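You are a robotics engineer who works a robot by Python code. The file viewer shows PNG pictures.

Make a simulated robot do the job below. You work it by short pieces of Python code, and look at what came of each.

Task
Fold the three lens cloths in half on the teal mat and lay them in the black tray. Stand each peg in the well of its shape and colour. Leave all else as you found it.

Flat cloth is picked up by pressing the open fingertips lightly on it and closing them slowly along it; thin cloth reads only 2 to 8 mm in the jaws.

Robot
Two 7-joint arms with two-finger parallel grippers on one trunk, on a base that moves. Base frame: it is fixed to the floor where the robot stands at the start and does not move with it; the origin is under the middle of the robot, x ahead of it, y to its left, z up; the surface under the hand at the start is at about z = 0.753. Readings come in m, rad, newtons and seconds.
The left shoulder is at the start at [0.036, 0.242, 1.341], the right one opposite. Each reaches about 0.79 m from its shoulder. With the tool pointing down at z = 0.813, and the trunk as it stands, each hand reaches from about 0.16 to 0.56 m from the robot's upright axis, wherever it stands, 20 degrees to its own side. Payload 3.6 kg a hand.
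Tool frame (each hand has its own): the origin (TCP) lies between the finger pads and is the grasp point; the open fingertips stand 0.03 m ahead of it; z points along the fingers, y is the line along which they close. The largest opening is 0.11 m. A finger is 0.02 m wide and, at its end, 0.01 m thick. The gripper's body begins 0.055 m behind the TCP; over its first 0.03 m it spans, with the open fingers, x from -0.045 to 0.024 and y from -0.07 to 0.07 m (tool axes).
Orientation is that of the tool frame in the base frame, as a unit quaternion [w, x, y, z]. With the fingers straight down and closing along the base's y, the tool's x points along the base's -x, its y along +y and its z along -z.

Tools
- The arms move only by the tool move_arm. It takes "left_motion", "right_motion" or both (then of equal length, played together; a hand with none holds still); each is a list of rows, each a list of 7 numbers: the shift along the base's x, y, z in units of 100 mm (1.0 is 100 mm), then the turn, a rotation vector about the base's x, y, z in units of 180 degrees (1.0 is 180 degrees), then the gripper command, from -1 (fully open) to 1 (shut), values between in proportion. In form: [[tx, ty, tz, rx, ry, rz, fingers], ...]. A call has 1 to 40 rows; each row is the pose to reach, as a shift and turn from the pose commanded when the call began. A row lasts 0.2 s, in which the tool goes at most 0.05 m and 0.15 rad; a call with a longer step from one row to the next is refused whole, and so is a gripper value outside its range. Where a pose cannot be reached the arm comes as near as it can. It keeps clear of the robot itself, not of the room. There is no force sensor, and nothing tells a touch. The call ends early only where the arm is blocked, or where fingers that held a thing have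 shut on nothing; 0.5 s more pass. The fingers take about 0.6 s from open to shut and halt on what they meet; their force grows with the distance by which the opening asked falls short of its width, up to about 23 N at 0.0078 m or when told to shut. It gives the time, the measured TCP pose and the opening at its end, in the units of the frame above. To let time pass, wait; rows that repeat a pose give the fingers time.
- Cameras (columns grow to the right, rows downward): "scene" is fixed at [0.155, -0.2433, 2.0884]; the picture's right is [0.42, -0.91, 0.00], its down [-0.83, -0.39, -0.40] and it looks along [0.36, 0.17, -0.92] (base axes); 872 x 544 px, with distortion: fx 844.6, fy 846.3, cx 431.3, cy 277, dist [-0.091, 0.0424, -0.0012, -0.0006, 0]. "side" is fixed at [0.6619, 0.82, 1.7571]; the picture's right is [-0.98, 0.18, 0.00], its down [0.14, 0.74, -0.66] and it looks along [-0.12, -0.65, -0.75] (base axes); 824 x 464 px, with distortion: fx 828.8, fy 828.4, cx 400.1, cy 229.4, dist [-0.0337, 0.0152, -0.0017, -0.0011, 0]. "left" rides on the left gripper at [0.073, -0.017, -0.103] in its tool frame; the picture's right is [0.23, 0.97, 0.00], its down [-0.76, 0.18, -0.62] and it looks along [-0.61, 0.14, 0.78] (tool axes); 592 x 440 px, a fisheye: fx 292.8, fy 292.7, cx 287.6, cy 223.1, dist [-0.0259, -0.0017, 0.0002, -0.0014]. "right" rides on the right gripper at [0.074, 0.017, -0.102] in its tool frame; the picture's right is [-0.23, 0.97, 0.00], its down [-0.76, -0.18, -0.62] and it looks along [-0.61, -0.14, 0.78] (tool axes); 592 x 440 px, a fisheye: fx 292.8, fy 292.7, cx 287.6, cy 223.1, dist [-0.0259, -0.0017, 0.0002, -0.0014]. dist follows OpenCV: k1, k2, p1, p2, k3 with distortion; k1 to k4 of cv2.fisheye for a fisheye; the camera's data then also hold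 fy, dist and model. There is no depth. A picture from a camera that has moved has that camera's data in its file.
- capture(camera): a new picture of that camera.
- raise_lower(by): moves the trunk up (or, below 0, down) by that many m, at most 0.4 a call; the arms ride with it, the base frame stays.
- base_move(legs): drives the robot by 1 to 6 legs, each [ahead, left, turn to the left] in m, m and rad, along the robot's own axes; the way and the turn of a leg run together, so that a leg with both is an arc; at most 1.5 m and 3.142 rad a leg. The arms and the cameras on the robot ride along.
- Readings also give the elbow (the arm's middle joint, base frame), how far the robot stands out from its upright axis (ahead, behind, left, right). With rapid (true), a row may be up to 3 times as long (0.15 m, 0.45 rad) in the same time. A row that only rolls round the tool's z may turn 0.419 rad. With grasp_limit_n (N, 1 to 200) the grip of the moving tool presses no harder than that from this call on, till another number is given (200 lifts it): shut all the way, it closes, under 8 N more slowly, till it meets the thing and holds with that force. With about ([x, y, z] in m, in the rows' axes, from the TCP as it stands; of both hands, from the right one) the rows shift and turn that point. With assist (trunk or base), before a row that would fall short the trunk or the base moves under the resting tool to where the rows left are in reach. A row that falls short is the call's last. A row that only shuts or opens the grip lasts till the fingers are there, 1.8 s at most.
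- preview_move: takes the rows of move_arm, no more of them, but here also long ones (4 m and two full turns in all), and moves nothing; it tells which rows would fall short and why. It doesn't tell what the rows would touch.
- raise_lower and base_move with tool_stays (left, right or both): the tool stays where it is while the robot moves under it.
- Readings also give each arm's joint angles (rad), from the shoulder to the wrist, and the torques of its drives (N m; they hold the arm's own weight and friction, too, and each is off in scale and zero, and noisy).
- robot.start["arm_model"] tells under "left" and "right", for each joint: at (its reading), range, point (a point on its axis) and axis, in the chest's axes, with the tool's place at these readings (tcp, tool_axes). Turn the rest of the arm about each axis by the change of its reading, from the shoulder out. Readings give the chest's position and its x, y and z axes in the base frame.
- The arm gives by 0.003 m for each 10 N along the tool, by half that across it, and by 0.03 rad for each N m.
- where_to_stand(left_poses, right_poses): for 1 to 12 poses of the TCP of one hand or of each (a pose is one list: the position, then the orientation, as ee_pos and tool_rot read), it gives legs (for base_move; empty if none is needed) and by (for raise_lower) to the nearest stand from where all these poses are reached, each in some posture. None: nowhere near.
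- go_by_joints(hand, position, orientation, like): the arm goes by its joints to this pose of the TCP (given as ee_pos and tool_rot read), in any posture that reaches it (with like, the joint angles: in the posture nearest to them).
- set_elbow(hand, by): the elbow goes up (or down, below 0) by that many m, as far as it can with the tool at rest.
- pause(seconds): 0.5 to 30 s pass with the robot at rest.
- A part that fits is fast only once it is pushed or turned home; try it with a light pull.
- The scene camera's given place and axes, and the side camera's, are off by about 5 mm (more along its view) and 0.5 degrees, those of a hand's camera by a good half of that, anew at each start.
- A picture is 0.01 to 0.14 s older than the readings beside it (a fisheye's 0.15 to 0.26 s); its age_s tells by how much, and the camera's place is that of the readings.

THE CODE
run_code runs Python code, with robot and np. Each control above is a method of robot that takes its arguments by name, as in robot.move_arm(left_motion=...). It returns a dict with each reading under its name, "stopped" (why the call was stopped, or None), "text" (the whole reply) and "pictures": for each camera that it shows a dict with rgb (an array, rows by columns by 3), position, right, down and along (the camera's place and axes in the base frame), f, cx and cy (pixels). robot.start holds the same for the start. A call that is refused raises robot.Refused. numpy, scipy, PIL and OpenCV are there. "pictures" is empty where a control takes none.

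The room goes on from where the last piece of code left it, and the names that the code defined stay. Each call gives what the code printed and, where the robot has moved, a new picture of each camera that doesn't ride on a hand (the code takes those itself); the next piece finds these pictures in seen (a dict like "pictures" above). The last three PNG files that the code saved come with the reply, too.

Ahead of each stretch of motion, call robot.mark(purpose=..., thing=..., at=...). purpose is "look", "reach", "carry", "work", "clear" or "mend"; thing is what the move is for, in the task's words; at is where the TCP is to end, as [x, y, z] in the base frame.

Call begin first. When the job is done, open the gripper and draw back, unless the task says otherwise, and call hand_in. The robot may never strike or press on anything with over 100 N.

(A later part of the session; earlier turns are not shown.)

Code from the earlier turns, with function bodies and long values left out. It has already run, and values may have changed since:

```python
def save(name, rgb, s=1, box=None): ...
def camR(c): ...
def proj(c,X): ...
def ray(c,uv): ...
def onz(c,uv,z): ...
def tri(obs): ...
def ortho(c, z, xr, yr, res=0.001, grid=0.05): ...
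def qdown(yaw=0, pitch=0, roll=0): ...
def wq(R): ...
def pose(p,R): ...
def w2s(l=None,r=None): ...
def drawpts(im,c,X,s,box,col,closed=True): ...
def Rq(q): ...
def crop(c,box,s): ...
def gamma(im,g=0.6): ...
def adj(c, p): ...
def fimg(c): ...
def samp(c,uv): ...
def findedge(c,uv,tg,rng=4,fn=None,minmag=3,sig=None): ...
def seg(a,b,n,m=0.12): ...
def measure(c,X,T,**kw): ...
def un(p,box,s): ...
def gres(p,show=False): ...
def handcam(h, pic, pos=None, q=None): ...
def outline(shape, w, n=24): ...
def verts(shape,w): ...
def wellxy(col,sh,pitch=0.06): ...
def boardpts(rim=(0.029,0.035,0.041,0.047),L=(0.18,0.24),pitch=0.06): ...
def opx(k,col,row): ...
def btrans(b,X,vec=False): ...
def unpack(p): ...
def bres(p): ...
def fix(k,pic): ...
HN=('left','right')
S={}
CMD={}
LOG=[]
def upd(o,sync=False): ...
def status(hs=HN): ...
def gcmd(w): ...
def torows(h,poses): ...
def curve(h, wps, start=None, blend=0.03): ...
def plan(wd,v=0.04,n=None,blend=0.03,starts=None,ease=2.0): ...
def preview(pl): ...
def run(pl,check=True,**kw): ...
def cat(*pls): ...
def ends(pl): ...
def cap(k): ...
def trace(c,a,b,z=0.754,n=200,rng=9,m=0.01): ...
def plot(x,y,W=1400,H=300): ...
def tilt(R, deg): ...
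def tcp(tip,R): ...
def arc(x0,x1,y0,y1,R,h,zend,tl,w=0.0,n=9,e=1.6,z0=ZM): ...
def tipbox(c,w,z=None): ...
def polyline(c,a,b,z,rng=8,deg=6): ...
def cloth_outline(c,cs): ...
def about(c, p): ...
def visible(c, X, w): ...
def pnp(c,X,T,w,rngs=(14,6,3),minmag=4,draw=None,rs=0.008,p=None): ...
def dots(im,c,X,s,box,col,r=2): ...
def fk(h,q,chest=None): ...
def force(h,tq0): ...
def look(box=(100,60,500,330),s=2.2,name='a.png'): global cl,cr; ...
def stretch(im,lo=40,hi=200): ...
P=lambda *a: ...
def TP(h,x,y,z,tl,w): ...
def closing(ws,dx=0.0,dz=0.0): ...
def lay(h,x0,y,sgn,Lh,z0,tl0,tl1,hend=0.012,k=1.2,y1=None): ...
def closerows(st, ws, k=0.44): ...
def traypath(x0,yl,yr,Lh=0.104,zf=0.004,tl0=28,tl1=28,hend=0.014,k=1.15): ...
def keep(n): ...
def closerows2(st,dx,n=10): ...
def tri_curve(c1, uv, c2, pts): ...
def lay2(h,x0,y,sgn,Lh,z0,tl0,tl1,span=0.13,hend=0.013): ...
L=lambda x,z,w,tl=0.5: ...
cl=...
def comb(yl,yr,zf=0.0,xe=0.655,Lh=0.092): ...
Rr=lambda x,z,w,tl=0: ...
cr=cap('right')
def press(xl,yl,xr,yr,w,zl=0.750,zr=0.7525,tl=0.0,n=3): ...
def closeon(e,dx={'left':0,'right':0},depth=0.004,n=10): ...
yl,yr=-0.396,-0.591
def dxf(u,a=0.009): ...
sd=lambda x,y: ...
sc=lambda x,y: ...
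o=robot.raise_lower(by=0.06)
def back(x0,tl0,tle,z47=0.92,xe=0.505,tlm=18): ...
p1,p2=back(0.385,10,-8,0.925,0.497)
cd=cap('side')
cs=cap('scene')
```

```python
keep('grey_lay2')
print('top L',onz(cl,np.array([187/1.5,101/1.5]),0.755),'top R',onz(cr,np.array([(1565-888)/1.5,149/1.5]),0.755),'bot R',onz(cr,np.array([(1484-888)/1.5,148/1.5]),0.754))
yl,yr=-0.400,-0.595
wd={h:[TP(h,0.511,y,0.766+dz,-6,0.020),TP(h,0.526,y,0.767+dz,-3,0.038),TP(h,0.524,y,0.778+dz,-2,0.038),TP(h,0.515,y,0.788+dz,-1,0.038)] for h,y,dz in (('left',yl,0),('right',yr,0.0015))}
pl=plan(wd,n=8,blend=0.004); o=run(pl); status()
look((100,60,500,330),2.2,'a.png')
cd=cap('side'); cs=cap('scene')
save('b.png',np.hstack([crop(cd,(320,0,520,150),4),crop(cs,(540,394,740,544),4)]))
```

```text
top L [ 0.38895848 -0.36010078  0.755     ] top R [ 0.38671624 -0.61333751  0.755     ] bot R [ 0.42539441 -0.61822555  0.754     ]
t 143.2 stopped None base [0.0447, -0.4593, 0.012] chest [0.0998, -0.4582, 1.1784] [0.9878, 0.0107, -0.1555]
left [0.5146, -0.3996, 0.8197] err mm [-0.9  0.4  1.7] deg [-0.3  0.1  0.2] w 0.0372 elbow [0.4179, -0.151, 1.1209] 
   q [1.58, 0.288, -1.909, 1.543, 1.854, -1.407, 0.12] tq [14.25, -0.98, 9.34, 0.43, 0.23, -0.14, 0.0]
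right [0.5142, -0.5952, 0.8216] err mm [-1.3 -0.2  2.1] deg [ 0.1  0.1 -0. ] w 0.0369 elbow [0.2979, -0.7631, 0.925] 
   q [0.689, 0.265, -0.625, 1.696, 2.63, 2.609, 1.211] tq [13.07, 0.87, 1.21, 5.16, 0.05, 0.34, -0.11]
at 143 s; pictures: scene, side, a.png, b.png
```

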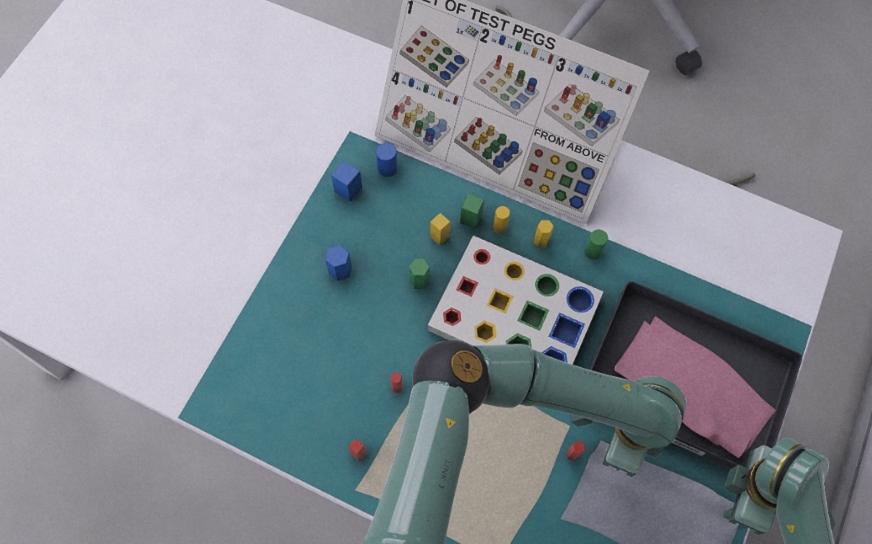

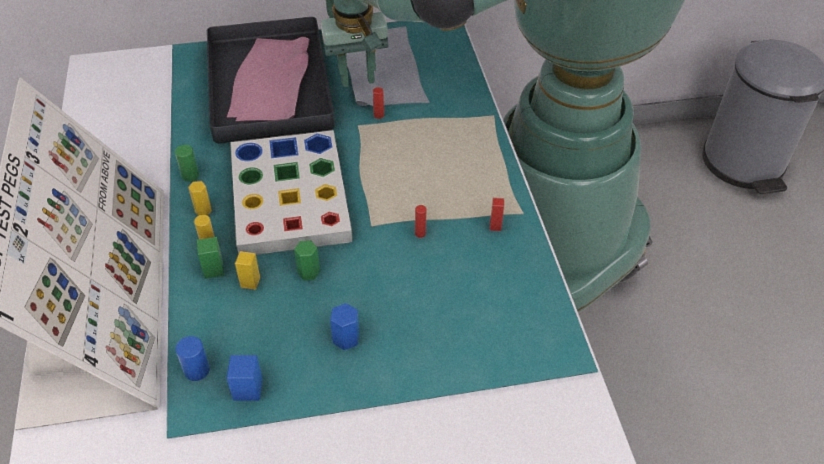

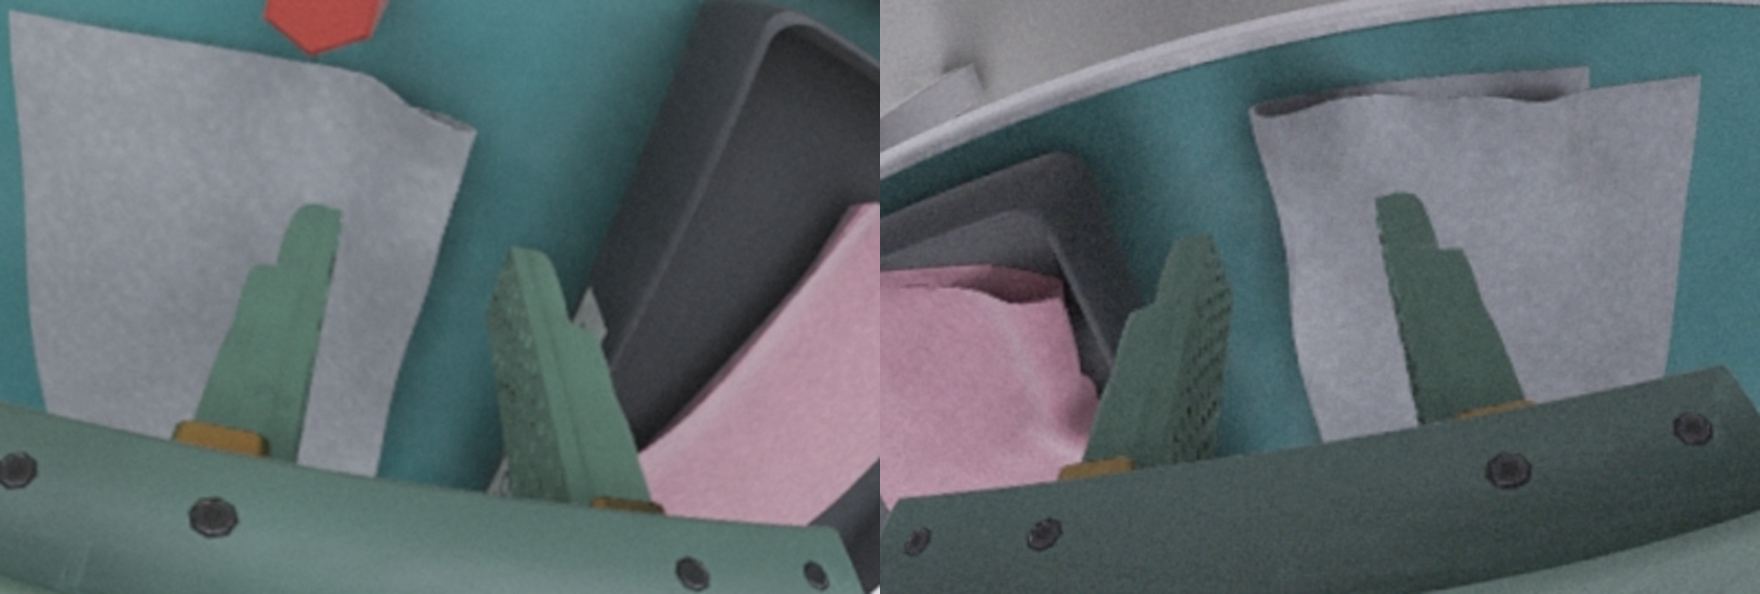

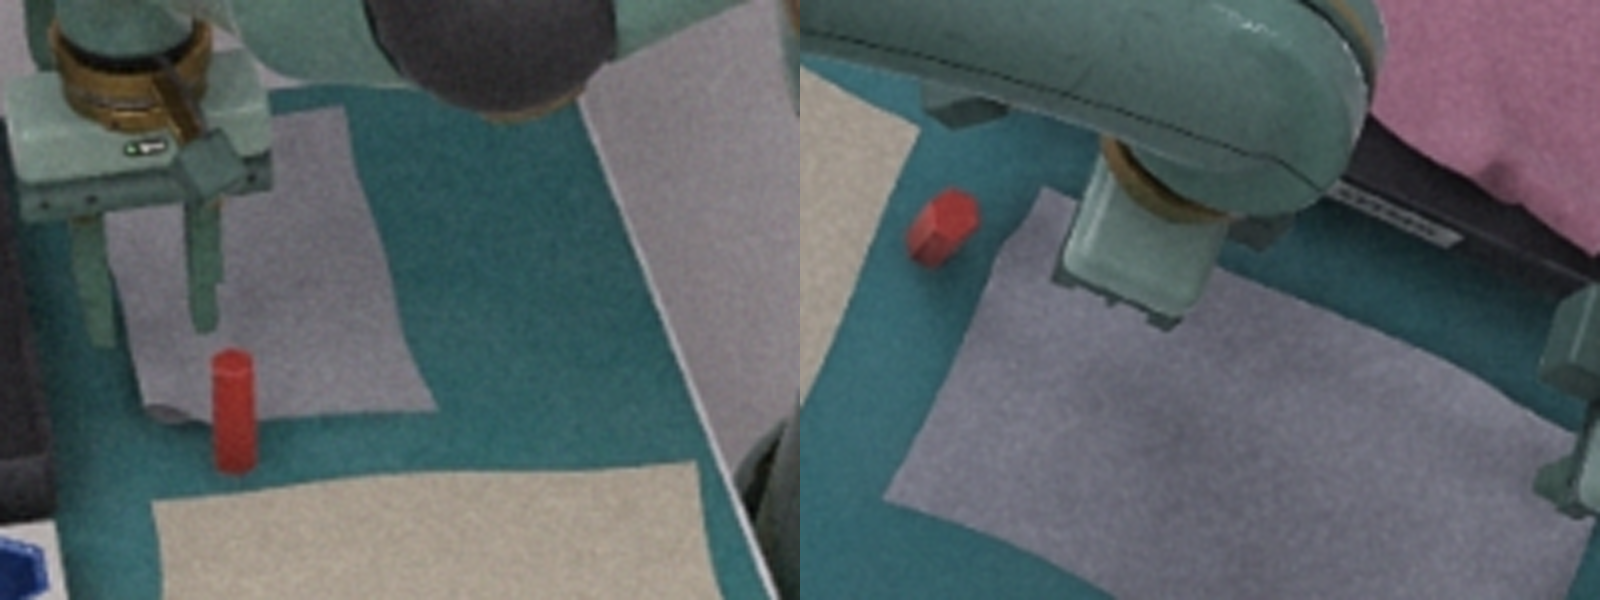

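```python
box=(100,60,500,330)
print(tri([(cl,un((477,131),box,2.2)),(cd,np.array([320+143/4,404/4])),(cs,np.array([540+(1043-800)/4,394+186/4]))]))
for z in (0.757,):
    print(z,'L',[onz(cl,un(p,box,2.2),z).round(4) for p in ((477,131),(445,215),(420,315),(392,385),(377,470),(10,10))])
    print(z,'R',[onz(cr,un((p[0]-880,p[1]),box,2.2),z).round(4) for p in ((1249,106),(1276,200),(1290,290),(1300,360),(1322,440),(1700,76),(1588,67))])
```

```text
(array([ 0.52439596, -0.37486011,  0.76644826]), [array([2.2, 5.9]), array([0.8, 0.5]), array([-1.3, -0.1])])
0.757 L [array([ 0.5238, -0.3748,  0.757 ]), array([ 0.522 , -0.4006,  0.757 ]), array([ 0.5233, -0.435 ,  0.757 ]), array([ 0.521 , -0.4645,  0.757 ]), array([ 0.5245, -0.5076,  0.757 ]), array([ 0.3887, -0.3594,  0.757 ])]
0.757 R [array([ 0.5202, -0.6235,  0.757 ]), array([ 0.5199, -0.5946,  0.757 ]), array([ 0.523 , -0.5643,  0.757 ]), array([ 0.5261, -0.5368,  0.757 ]), array([ 0.5264, -0.498 ,  0.757 ]), array([ 0.3855, -0.6137,  0.757 ]), array([ 0.4252, -0.6188,  0.757 ])]
at 143 s; pictures: none, as the robot has not moved
```

```python
CMD['left'][0]=CMD['left'][0]+[-0.0006,0,0.0015]; CMD['right'][0]=CMD['right'][0]+[-0.0007,-0.0002,0.0022]
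robot.mark(purpose='reach',thing='grey lens cloth',at=[0.521,-0.40,0.783])
yl,yr=-0.401,-0.596
pl=plan({'left':[TP('left',0.509,yl,0.768,-1,0.043)],'right':[TP('right',0.507,yr,0.769,-1,0.043)]},n=2)
pl2=plan({'left':[TP('left',0.509,yl,0.7505,-1,0.043)],'right':[TP('right',0.507,yr,0.752,-1,0.043)]},n=3,starts=ends(pl))
run(cat(pl,pl2))
e={h:S[h+'_ee_pos'][2]-CMD[h][0][2] for h in HN}; print(e)
assert all(0.0015<v<0.007 for v in e.values())
closeon(e,dx={'left':0.011,'right':0.011},depth=0.0035,n=10)
status(); look(name='a.png')
cd=cap('side'); cs=cap('scene')
save('b.png',np.hstack([crop(cd,(320,0,520,150),4),crop(cs,(540,394,740,544),4)]))
```

```text
{'left': np.float64(0.0030045691453084444), 'right': np.float64(0.0036045691453083784)}
widths [0.0109, 0.0112] [[0.5184, -0.4016, 0.7837], [0.5174, -0.5954, 0.7863]]
t 148.3 stopped None base [0.0447, -0.4593, 0.012] chest [0.0988, -0.458, 1.1782] [0.9879, 0.0105, -0.1549]
left [0.5184, -0.4016, 0.7837] err mm [-2.1 -0.6  1.4] deg [-0.1  0.4  0.2] w 0.0109 elbow [0.4149, -0.162, 1.0952] 
   q [1.497, 0.251, -1.913, 1.436, 1.801, -1.368, 0.063] tq [13.77, -0.86, 7.93, 0.53, -0.31, -0.18, 0.03]
right [0.5174, -0.5954, 0.7863] err mm [-1.1  0.6  1.9] deg [-0.1 -0.1 -0.2] w 0.0112 elbow [0.2798, -0.7389, 0.9069] 
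   q [0.607, 0.18, -0.534, 1.609, 2.573, 2.48, 1.185] tq [11.1, 1.06, -0.16, 4.53, -0.34, -0.2, -0.07]
at 148 s; pictures: scene, side, a.png, b.png
```

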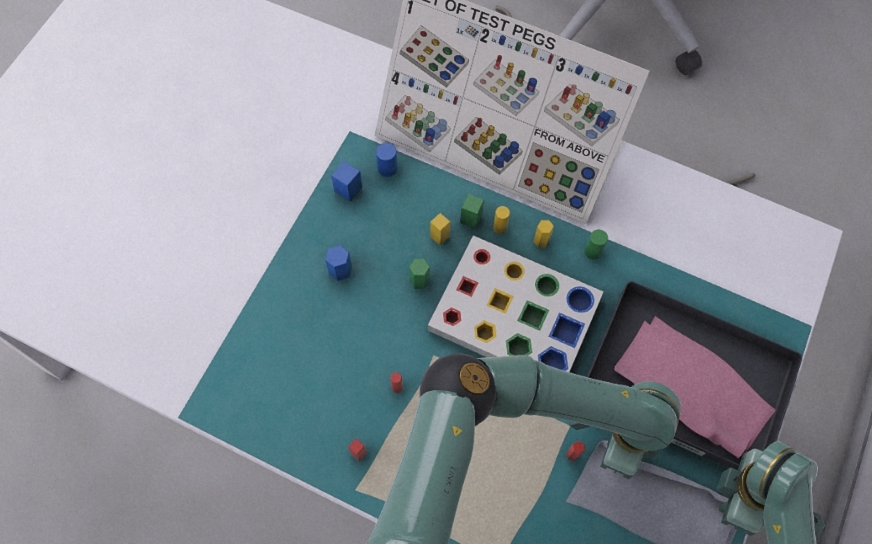

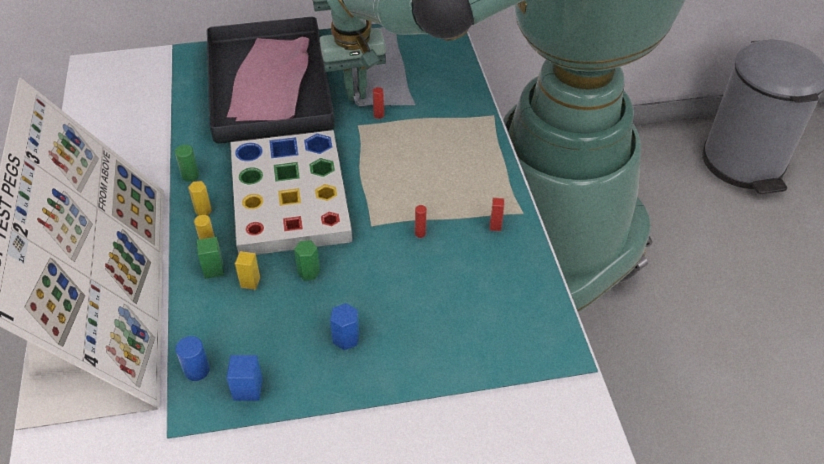

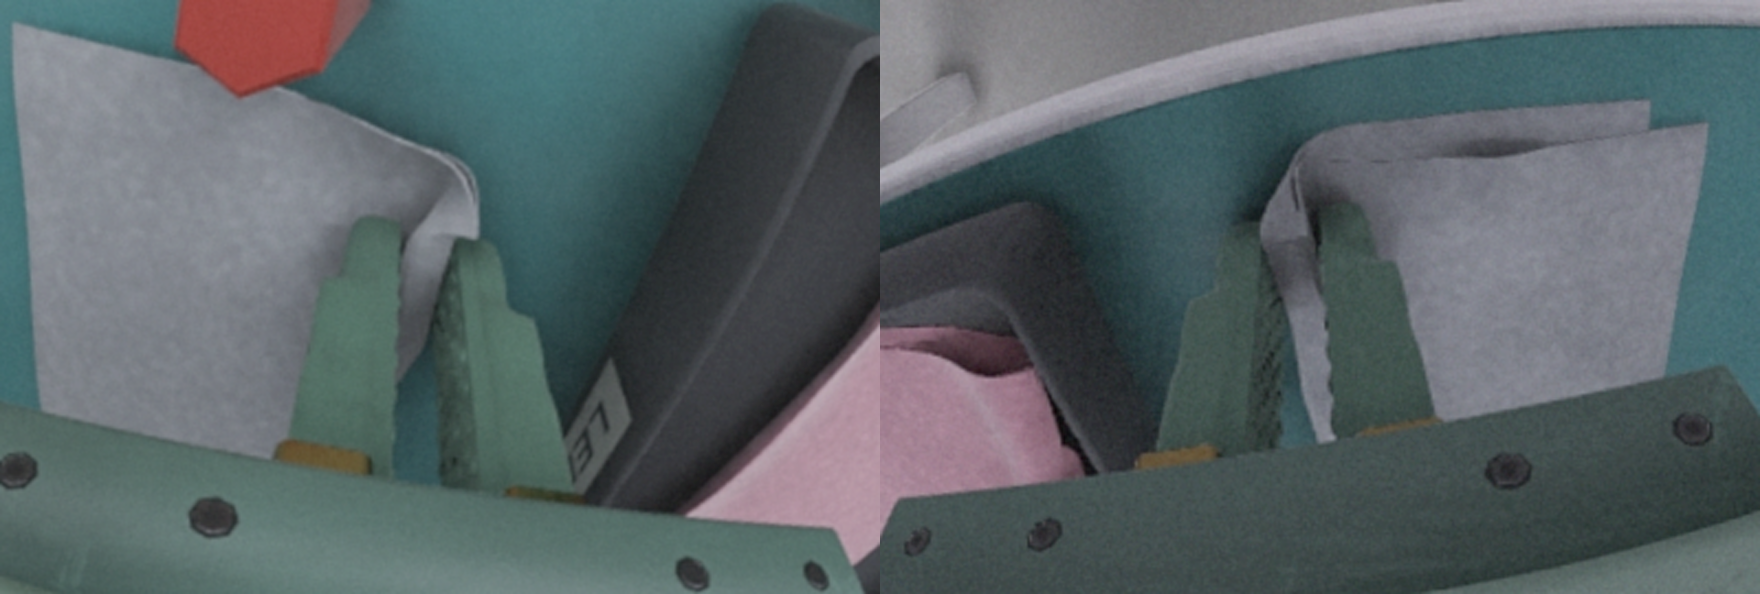

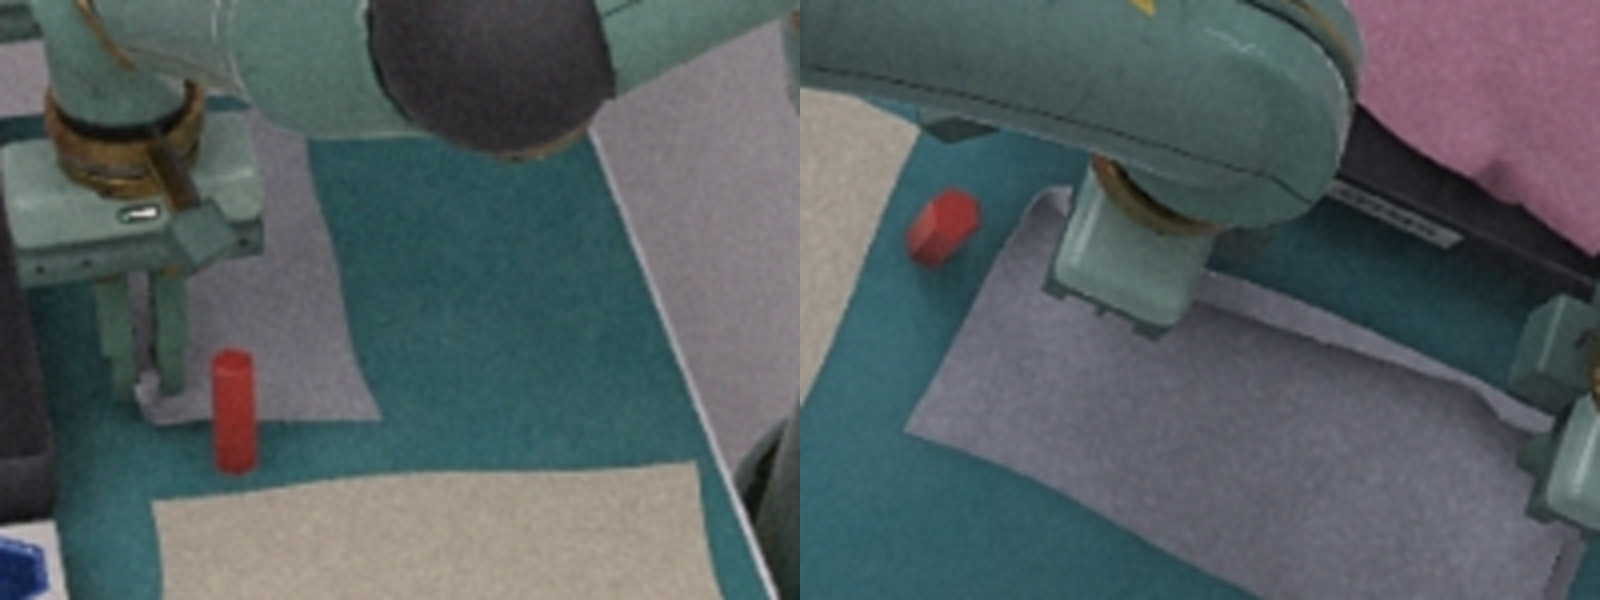

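```python
o=robot.capture(camera='left'); print({k:v for k,v in o.items() if 'width' in k or 'ee_pos' in k or k=='clock'})
look((60,40,520,300),1.95,'a.png'); box=(60,40,520,300)
save('b.png',np.hstack([stretch(crop(cl,(80,50,340,200),3.4)),stretch(crop(cr,(250,70,510,220),3.4))]))
```

```text
{}
at 148 s; pictures: a.png, b.png
```

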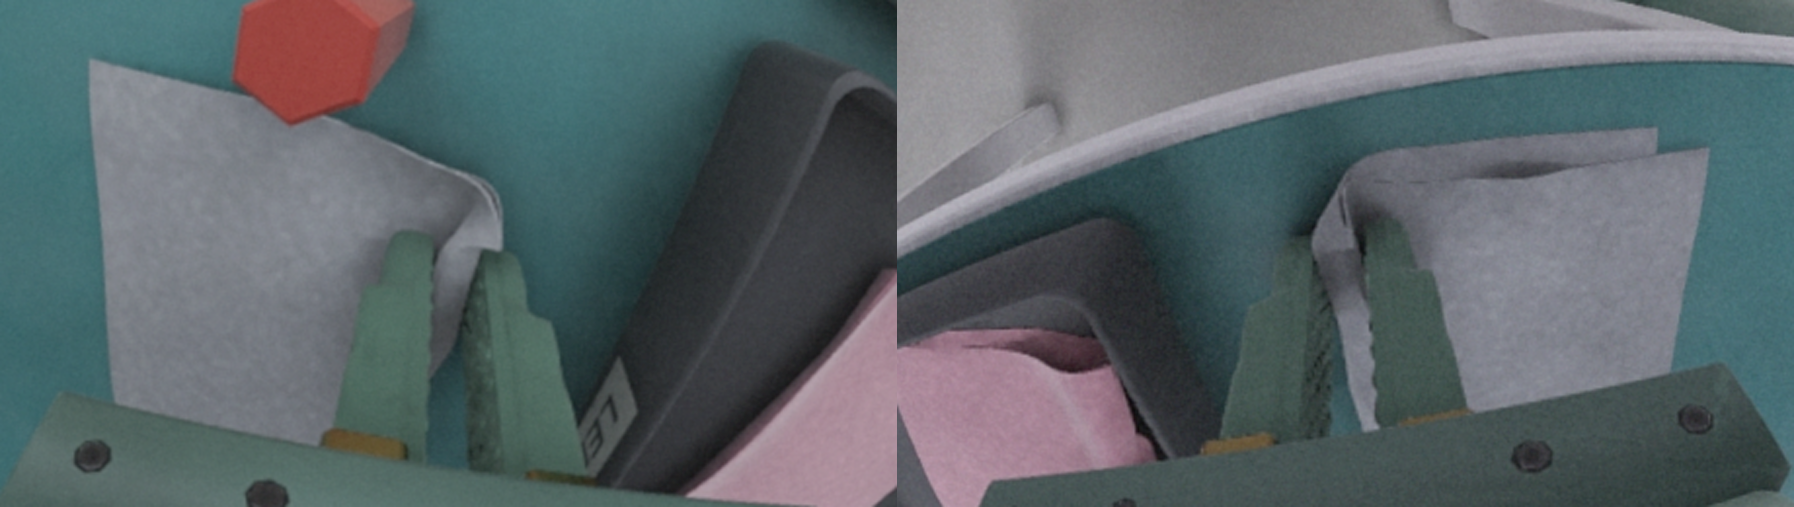

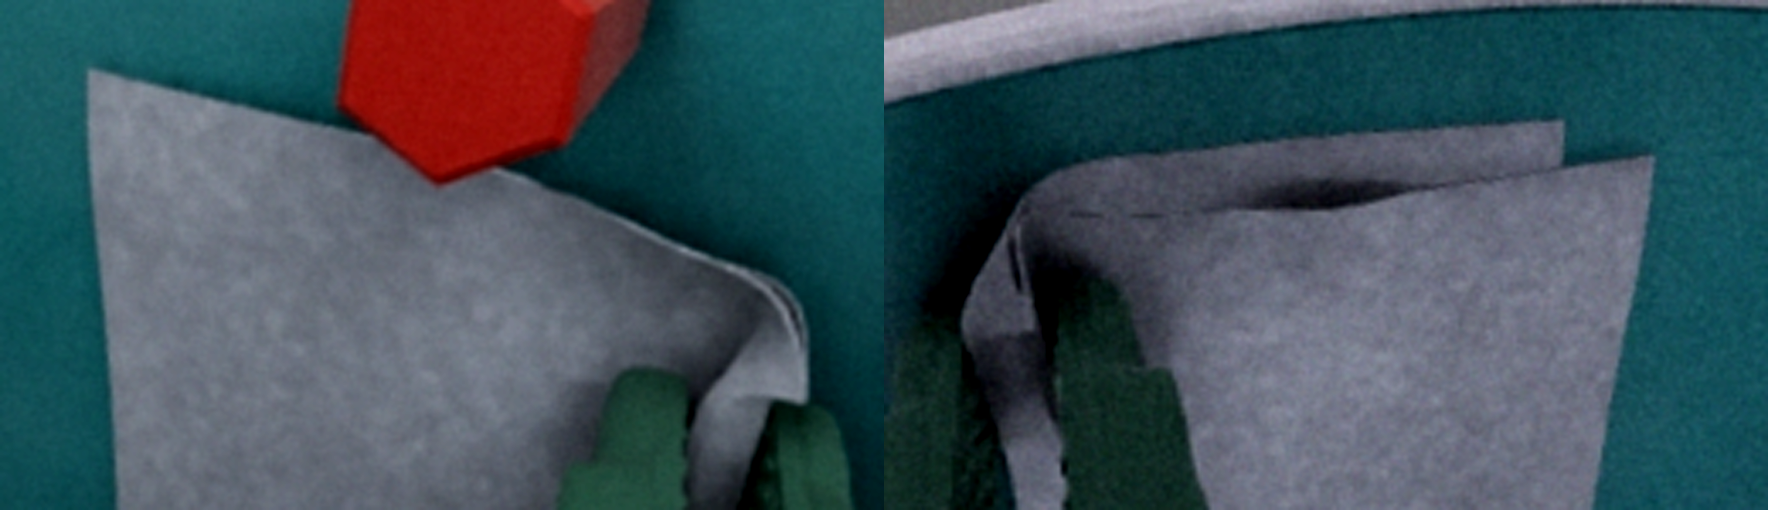

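```python
print(LOG[-1]['text']); print(CMD['left'][2],gcmd(0.0),gcmd(0.008))
print('top L',onz(cl,un((90,60),box,1.95),0.755),'top R',onz(cr,un((1707-897,148),box,1.95),0.755),'bot R',onz(cr,un((1657-897,128),box,1.95),0.754))
```

```text
clock: 148.3
left_ee_pos: [0.5184, -0.4016, 0.7837]
left_tool_rot: [-0.008, 0.706, 0.708, -0.009]
left_gripper_width: 0.0109
left_joint angles: [1.497, 0.251, -1.913, 1.436, 1.801, -1.368, 0.063]
left_joint torques: [13.77, -0.86, 7.93, 0.53, -0.31, -0.18, 0.03]
left_elbow: [0.4149, -0.162, 1.0952]
right_ee_pos: [0.5174, -0.5954, 0.7863]
right_tool_rot: [-0.006, -0.706, 0.708, 0.005]
right_gripper_width: 0.0112
right_joint angles: [0.607, 0.18, -0.534, 1.609, 2.573, 2.48, 1.185]
right_joint torques: [11.1, 1.06, -0.16, 4.53, -0.34, -0.2, -0.07]
right_elbow: [0.2798, -0.7389, 0.9069]
left joints allow a turn about the tool's z of: [2.967, -3.142]
right joints allow a turn about the tool's z of: [1.92, -4.363]
trunk travel left (down, up): [-0.291, 0.472]
robot x, y, heading: [0.0447, -0.4593, 0.012]
stands out: [0.54, 0.3, 0.36, 0.35]
chest position: [0.0988, -0.458, 1.1782]
chest axes: [[0.9879, 0.0105, -0.1549], [-0.0107, 0.9999, -0.0001], [0.1549, 0.0017, 0.9879]]
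0.0 1.0 0.8545454545454545
top L [ 0.41678794 -0.3575938   0.755     ] top R [ 0.40977016 -0.61167353  0.755     ] bot R [ 0.42667751 -0.61848684  0.754     ]
at 148 s; pictures: none, as the robot has not moved
```

```python
pl={h:[(CMD[h][0]+[0.002 if h=='right' else 0.001,0,0],CMD[h][1],0.0)]*2 for h in HN}
run(pl,check=False); status(); look((60,40,520,300),1.95,'a.png')
```

```text
t 148.9 stopped None base [0.0447, -0.4593, 0.012] chest [0.099, -0.458, 1.1782] [0.9878, 0.0107, -0.1551]
left [0.52, -0.4021, 0.7838] err mm [-1.5 -1.1  1.5] deg [0.  0.5 0.2] w 0.0109 elbow [0.415, -0.1631, 1.095] 
   q [1.497, 0.246, -1.911, 1.428, 1.806, -1.372, 0.058] tq [13.66, -1.24, 8.11, 0.01, -0.34, 0.06, 0.07]
right [0.5192, -0.5952, 0.7864] err mm [-1.3  0.8  2. ] deg [-0.1 -0.1 -0.2] w 0.0112 elbow [0.281, -0.7381, 0.9082] 
   q [0.611, 0.178, -0.532, 1.604, 2.573, 2.477, 1.183] tq [11.2, 0.02, 0.43, 5.32, -0.24, -0.17, -0.07]
at 149 s; pictures: scene, side, a.png
```

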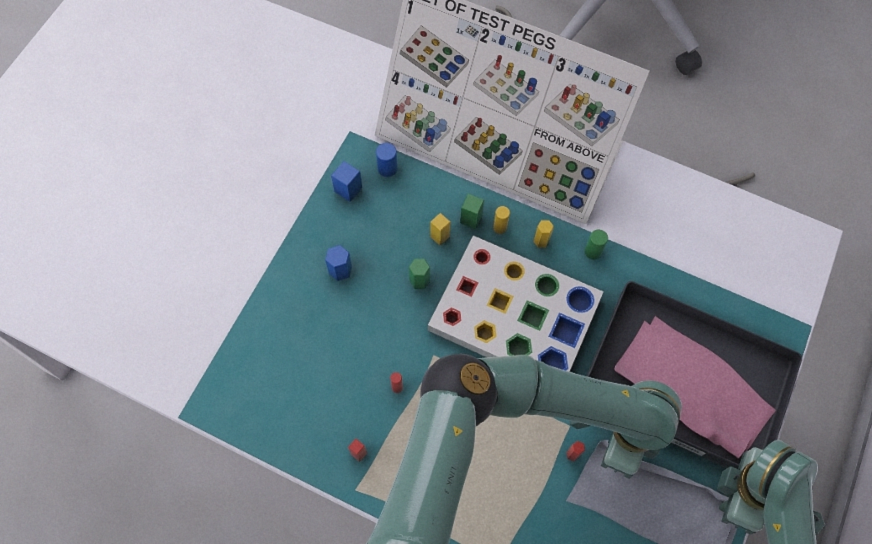

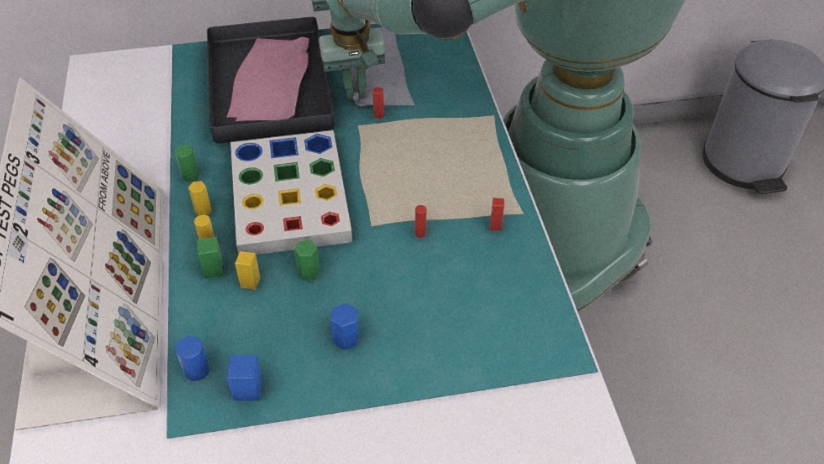

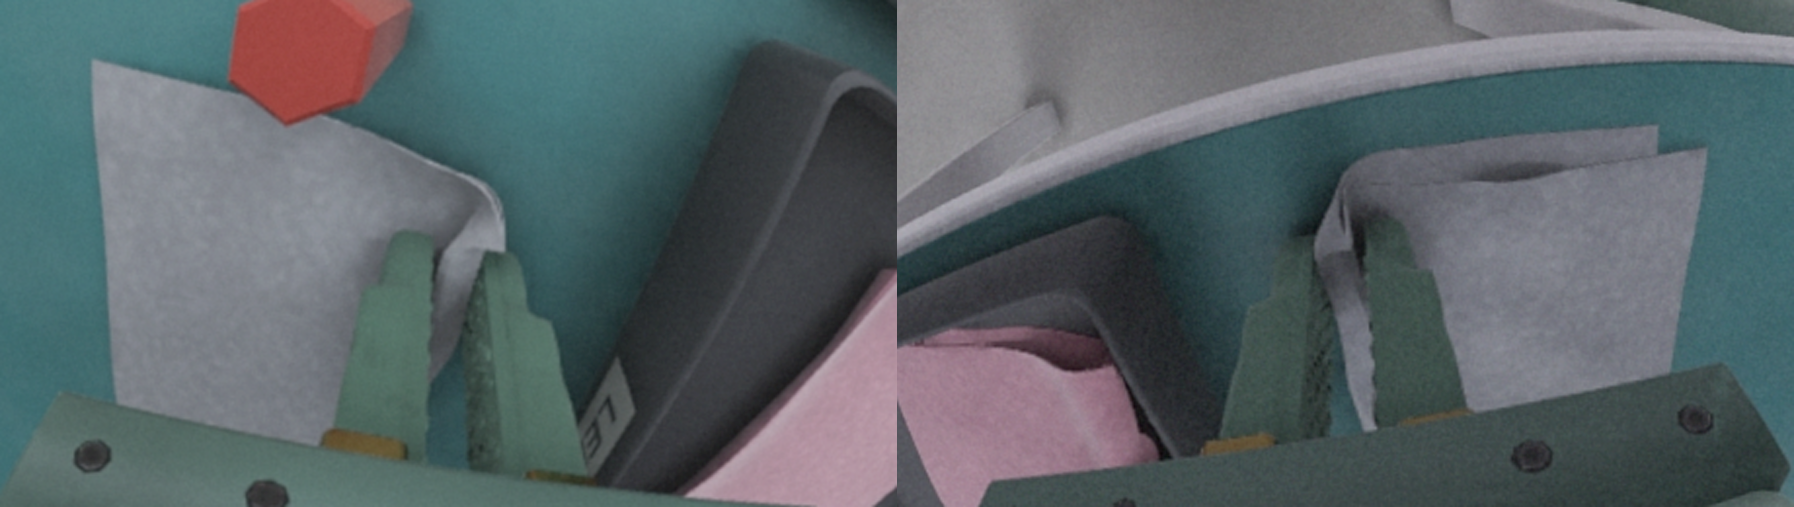

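```python
def up(h,y,dz):
    return [TP(h,0.524,y-0.006,0.79+dz,2,0),TP(h,0.536,y-0.008,0.84+dz,6,0),TP(h,0.548,y-0.006,0.872+dz,9,0)]
def fwd(h,y,dz,xe=0.718,tle=17,zf=0.0):
    return [TP(h,0.565,y+0.015,0.876+dz,10,0),TP(h,0.605,y+0.015,0.868+dz,11,0),TP(h,0.655,y+0.015,0.838+dz,13,0),TP(h,0.693,y+0.015,0.803+dz+zf,tle-1,0),TP(h,xe,y+0.015,0.777+dz+zf,tle,0)]
YS=(('left',yl,0),('right',yr,0.0015))
p1=plan({h:up(h,y,dz) for h,y,dz in YS},v=0.022,blend=0.015)
for xe,tle in ((0.718,17),(0.718,20),(0.705,15),(0.70,12)):
    p2=plan({h:fwd(h,y,dz,xe,tle) for h,y,dz in YS},v=0.02,blend=0.012,starts=ends(p1))
    print(xe,tle,preview(cat(p1,p2))[:200])
robot.mark(purpose='carry',thing='grey lens cloth',at=[0.71,-0.386,0.805])
run(p1); status(); look((0,0,592,440),1.5,'a.png')
cd=cap('side'); cs=cap('scene')
save('b.png',np.hstack([crop(cd,(270,0,470,150),4),crop(cs,(560,380,760,530),4)]))
```

```text
0.718 17 every row is in reach
0.718 20 every row is in reach
0.705 15 every row is in reach
0.7 12 every row is in reach
t 151.0 stopped None base [0.0447, -0.4593, 0.012] chest [0.0997, -0.458, 1.1787] [0.9878, 0.0106, -0.1555]
left [0.5429, -0.4072, 0.9023] err mm [-0.4 -0.2  0.7] deg [-0.   0.2  0.2] w 0.0109 elbow [0.4221, -0.1471, 1.1759] 
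   q [1.758, 0.302, -1.881, 1.658, 1.84, -1.468, 0.246] tq [14.81, -0.21, 10.02, 0.24, 0.08, -0.12, 0.06]
right [0.5433, -0.6021, 0.9034] err mm [-0.  -0.1  0.3] deg [ 0.  -0.2 -0.2] w 0.0109 elbow [0.328, -0.777, 0.9529] 
   q [0.822, 0.312, -0.623, 1.836, 2.527, 2.765, 1.138] tq [13.43, 0.68, 2.04, 4.71, -0.13, 0.04, -0.09]
at 152 s; pictures: scene, side, a.png, b.png
```

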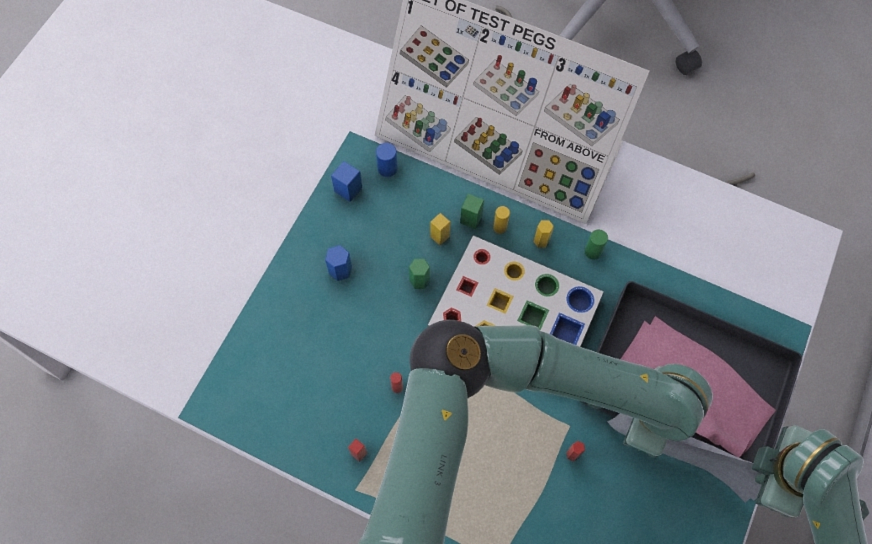

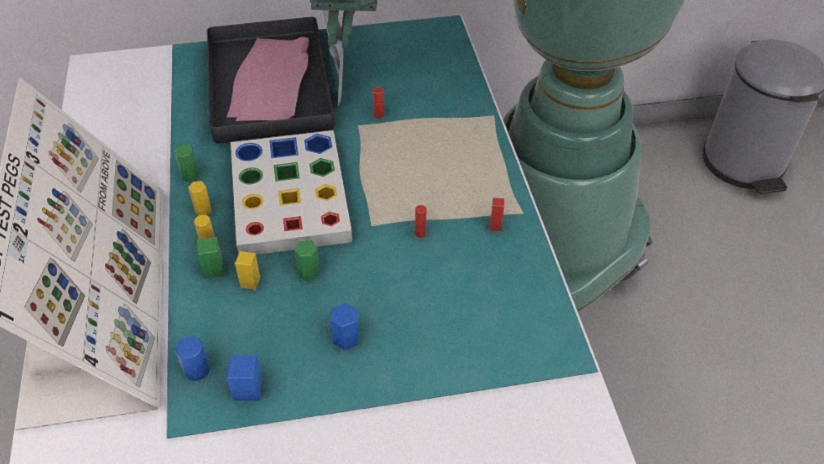

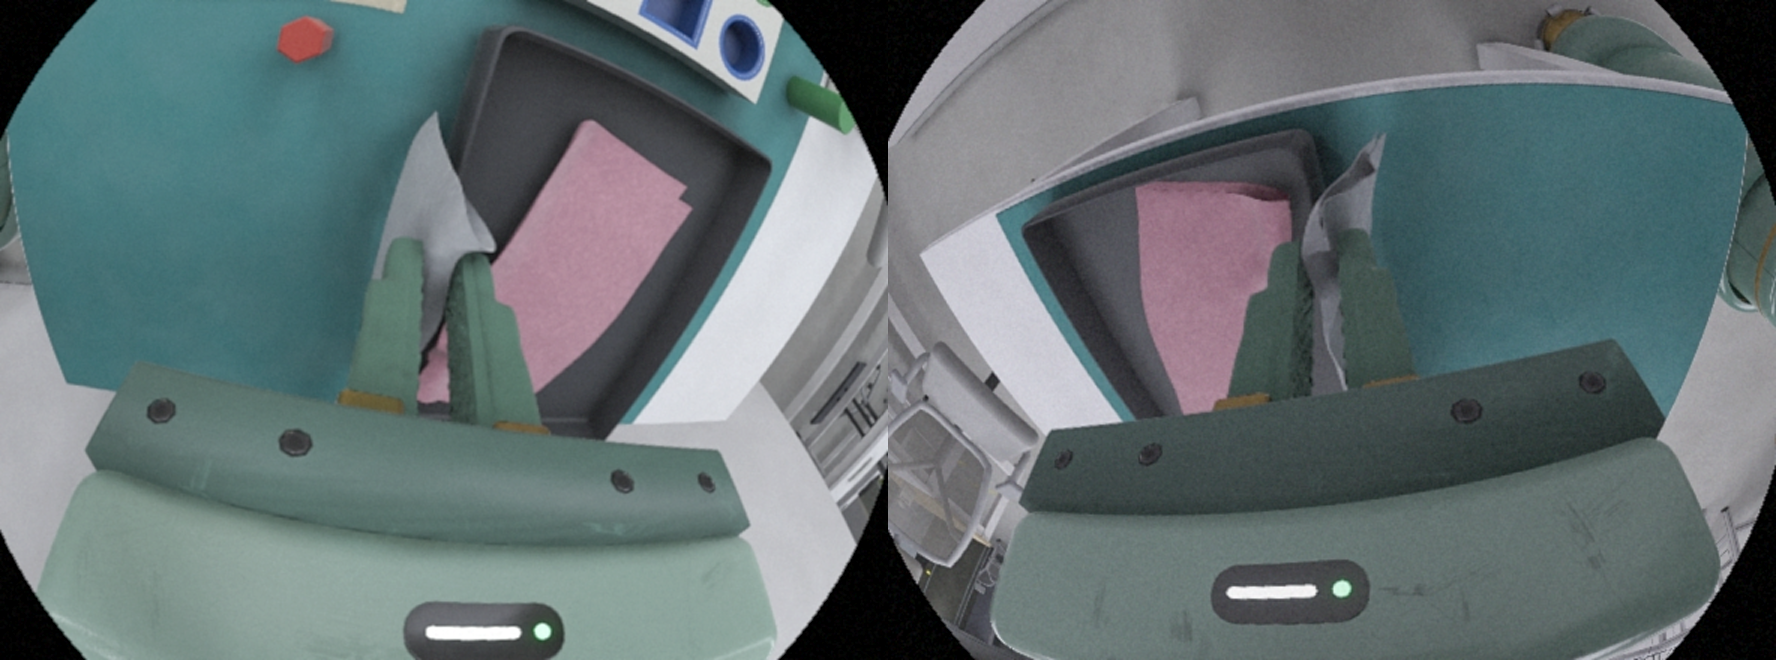

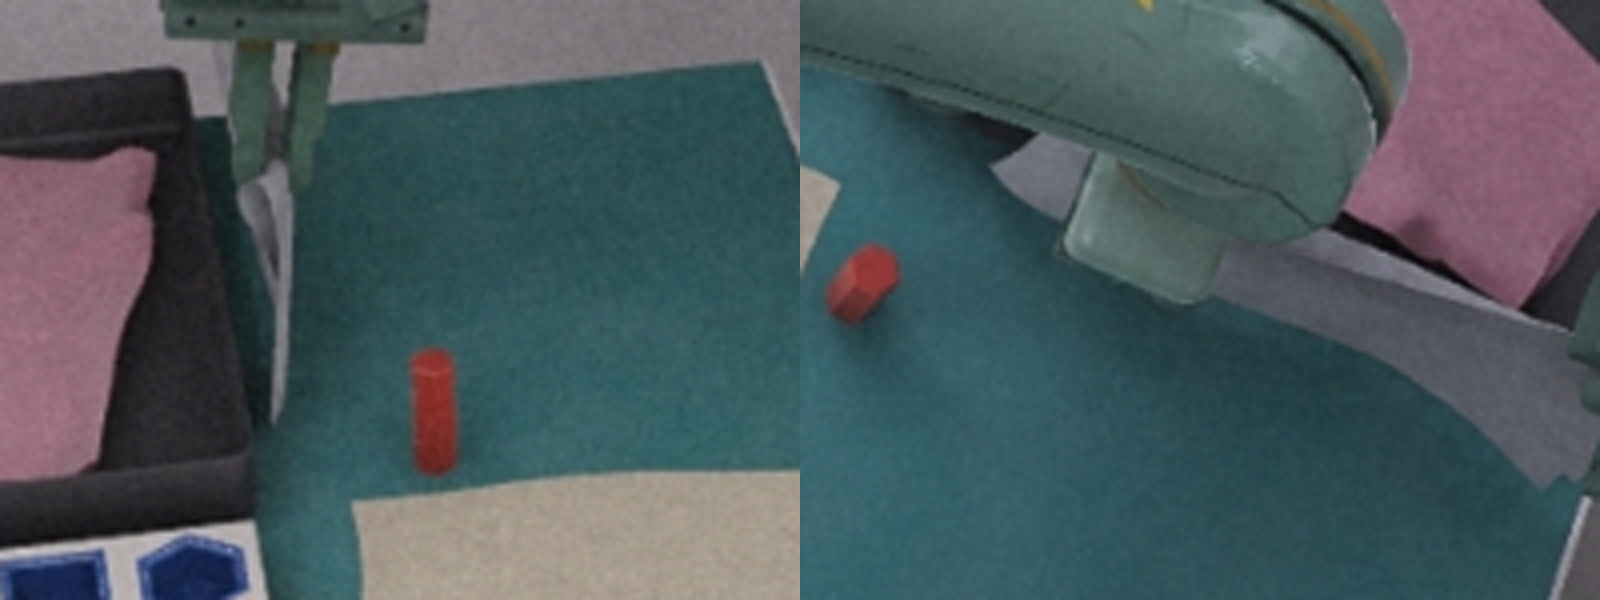

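```python
sd=lambda x,y:np.array([270+x/4,y/4]); sc=lambda x,y:np.array([560+(x-800)/4,380+y/4])
print('L',tri([(cl,np.array([436/1.5,110/1.5])),(cd,sd(275,425)),(cs,sc(989,166))]))
print('R top',tri([(cr,np.array([(1386-888)/1.5,133/1.5])),(cs,sc(1545,490))]))
print('R bot',tri([(cr,np.array([(1374-888)/1.5,136/1.5])),(cs,sc(1580,485))]))
```

```text
L (array([ 0.55856565, -0.3735089 ,  0.76147535]), [array([0. , 2.8]), array([-0.2, -0. ]), array([-1.6, -0. ])])
R top (array([ 0.52636585, -0.61864843,  0.7714117 ]), [array([-0.4,  0.2]), array([0. , 0.2])])
R bot (array([ 0.52925914, -0.62383254,  0.79325318]), [array([ 1.7, -0.9]), array([ 0. , -0.9])])
at 152 s; pictures: none, as the robot has not moved
```

```python
def fwd(h,y,dz,xe=0.718,tle=14,zf=0.0):
    return [TP(h,0.558,y,0.880+dz,10,0),TP(h,0.605,y,0.874+dz,11,0),TP(h,0.655,y,0.842+dz,13,0),TP(h,0.693,y,0.805+dz+zf,tle,0),TP(h,xe,y,0.777+dz+zf,tle,0)]
YS=(('left',-0.382,0),('right',-0.577,0.002))
for tle in (12,14,17):
    p2=plan({h:fwd(h,y,dz,0.716,tle) for h,y,dz in YS},v=0.018,blend=0.012)
    t=preview(p2); print(tle,t[:150])
    if 'every row' in t: break
run(p2); status(); look((0,0,592,440),1.5,'a.png')
cd=cap('side'); cs=cap('scene')
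save('b.png',np.hstack([crop(cd,(170,0,370,150),4),crop(cs,(570,280,830,475),600/195)]))
```

```text
12 left hand would fall short: row 14 (row 14: the arm is stretched; short by 0.003 m and 0.0 rad; the last pose is in reach with the trunk moved by -0.1
14 every row is in reach
t 155.5 stopped None base [0.0447, -0.4593, 0.012] chest [0.1, -0.4581, 1.178] [0.9877, 0.0107, -0.156]
left [0.7086, -0.382, 0.8066] err mm [-0.1  0.   0.5] deg [-0.3  0.1  0.1] w 0.0109 elbow [0.41, -0.2709, 1.0809] 
   q [1.429, -0.094, -1.703, 0.41, 1.749, -1.232, -0.654] tq [17.65, -1.74, 3.62, 0.63, -0.07, 0.18, 0.13]
right [0.7088, -0.5766, 0.8076] err mm [ 0.1  0.4 -0.5] deg [ 0.   0.  -0.1] w 0.0109 elbow [0.3791, -0.6371, 1.0079] 
   q [1.058, -0.183, -0.091, 0.705, 2.552, 1.651, 1.288] tq [17.47, -1.32, -2.63, 6.85, -0.2, 0.13, -0.1]
at 156 s; pictures: scene, side, a.png, b.png
```

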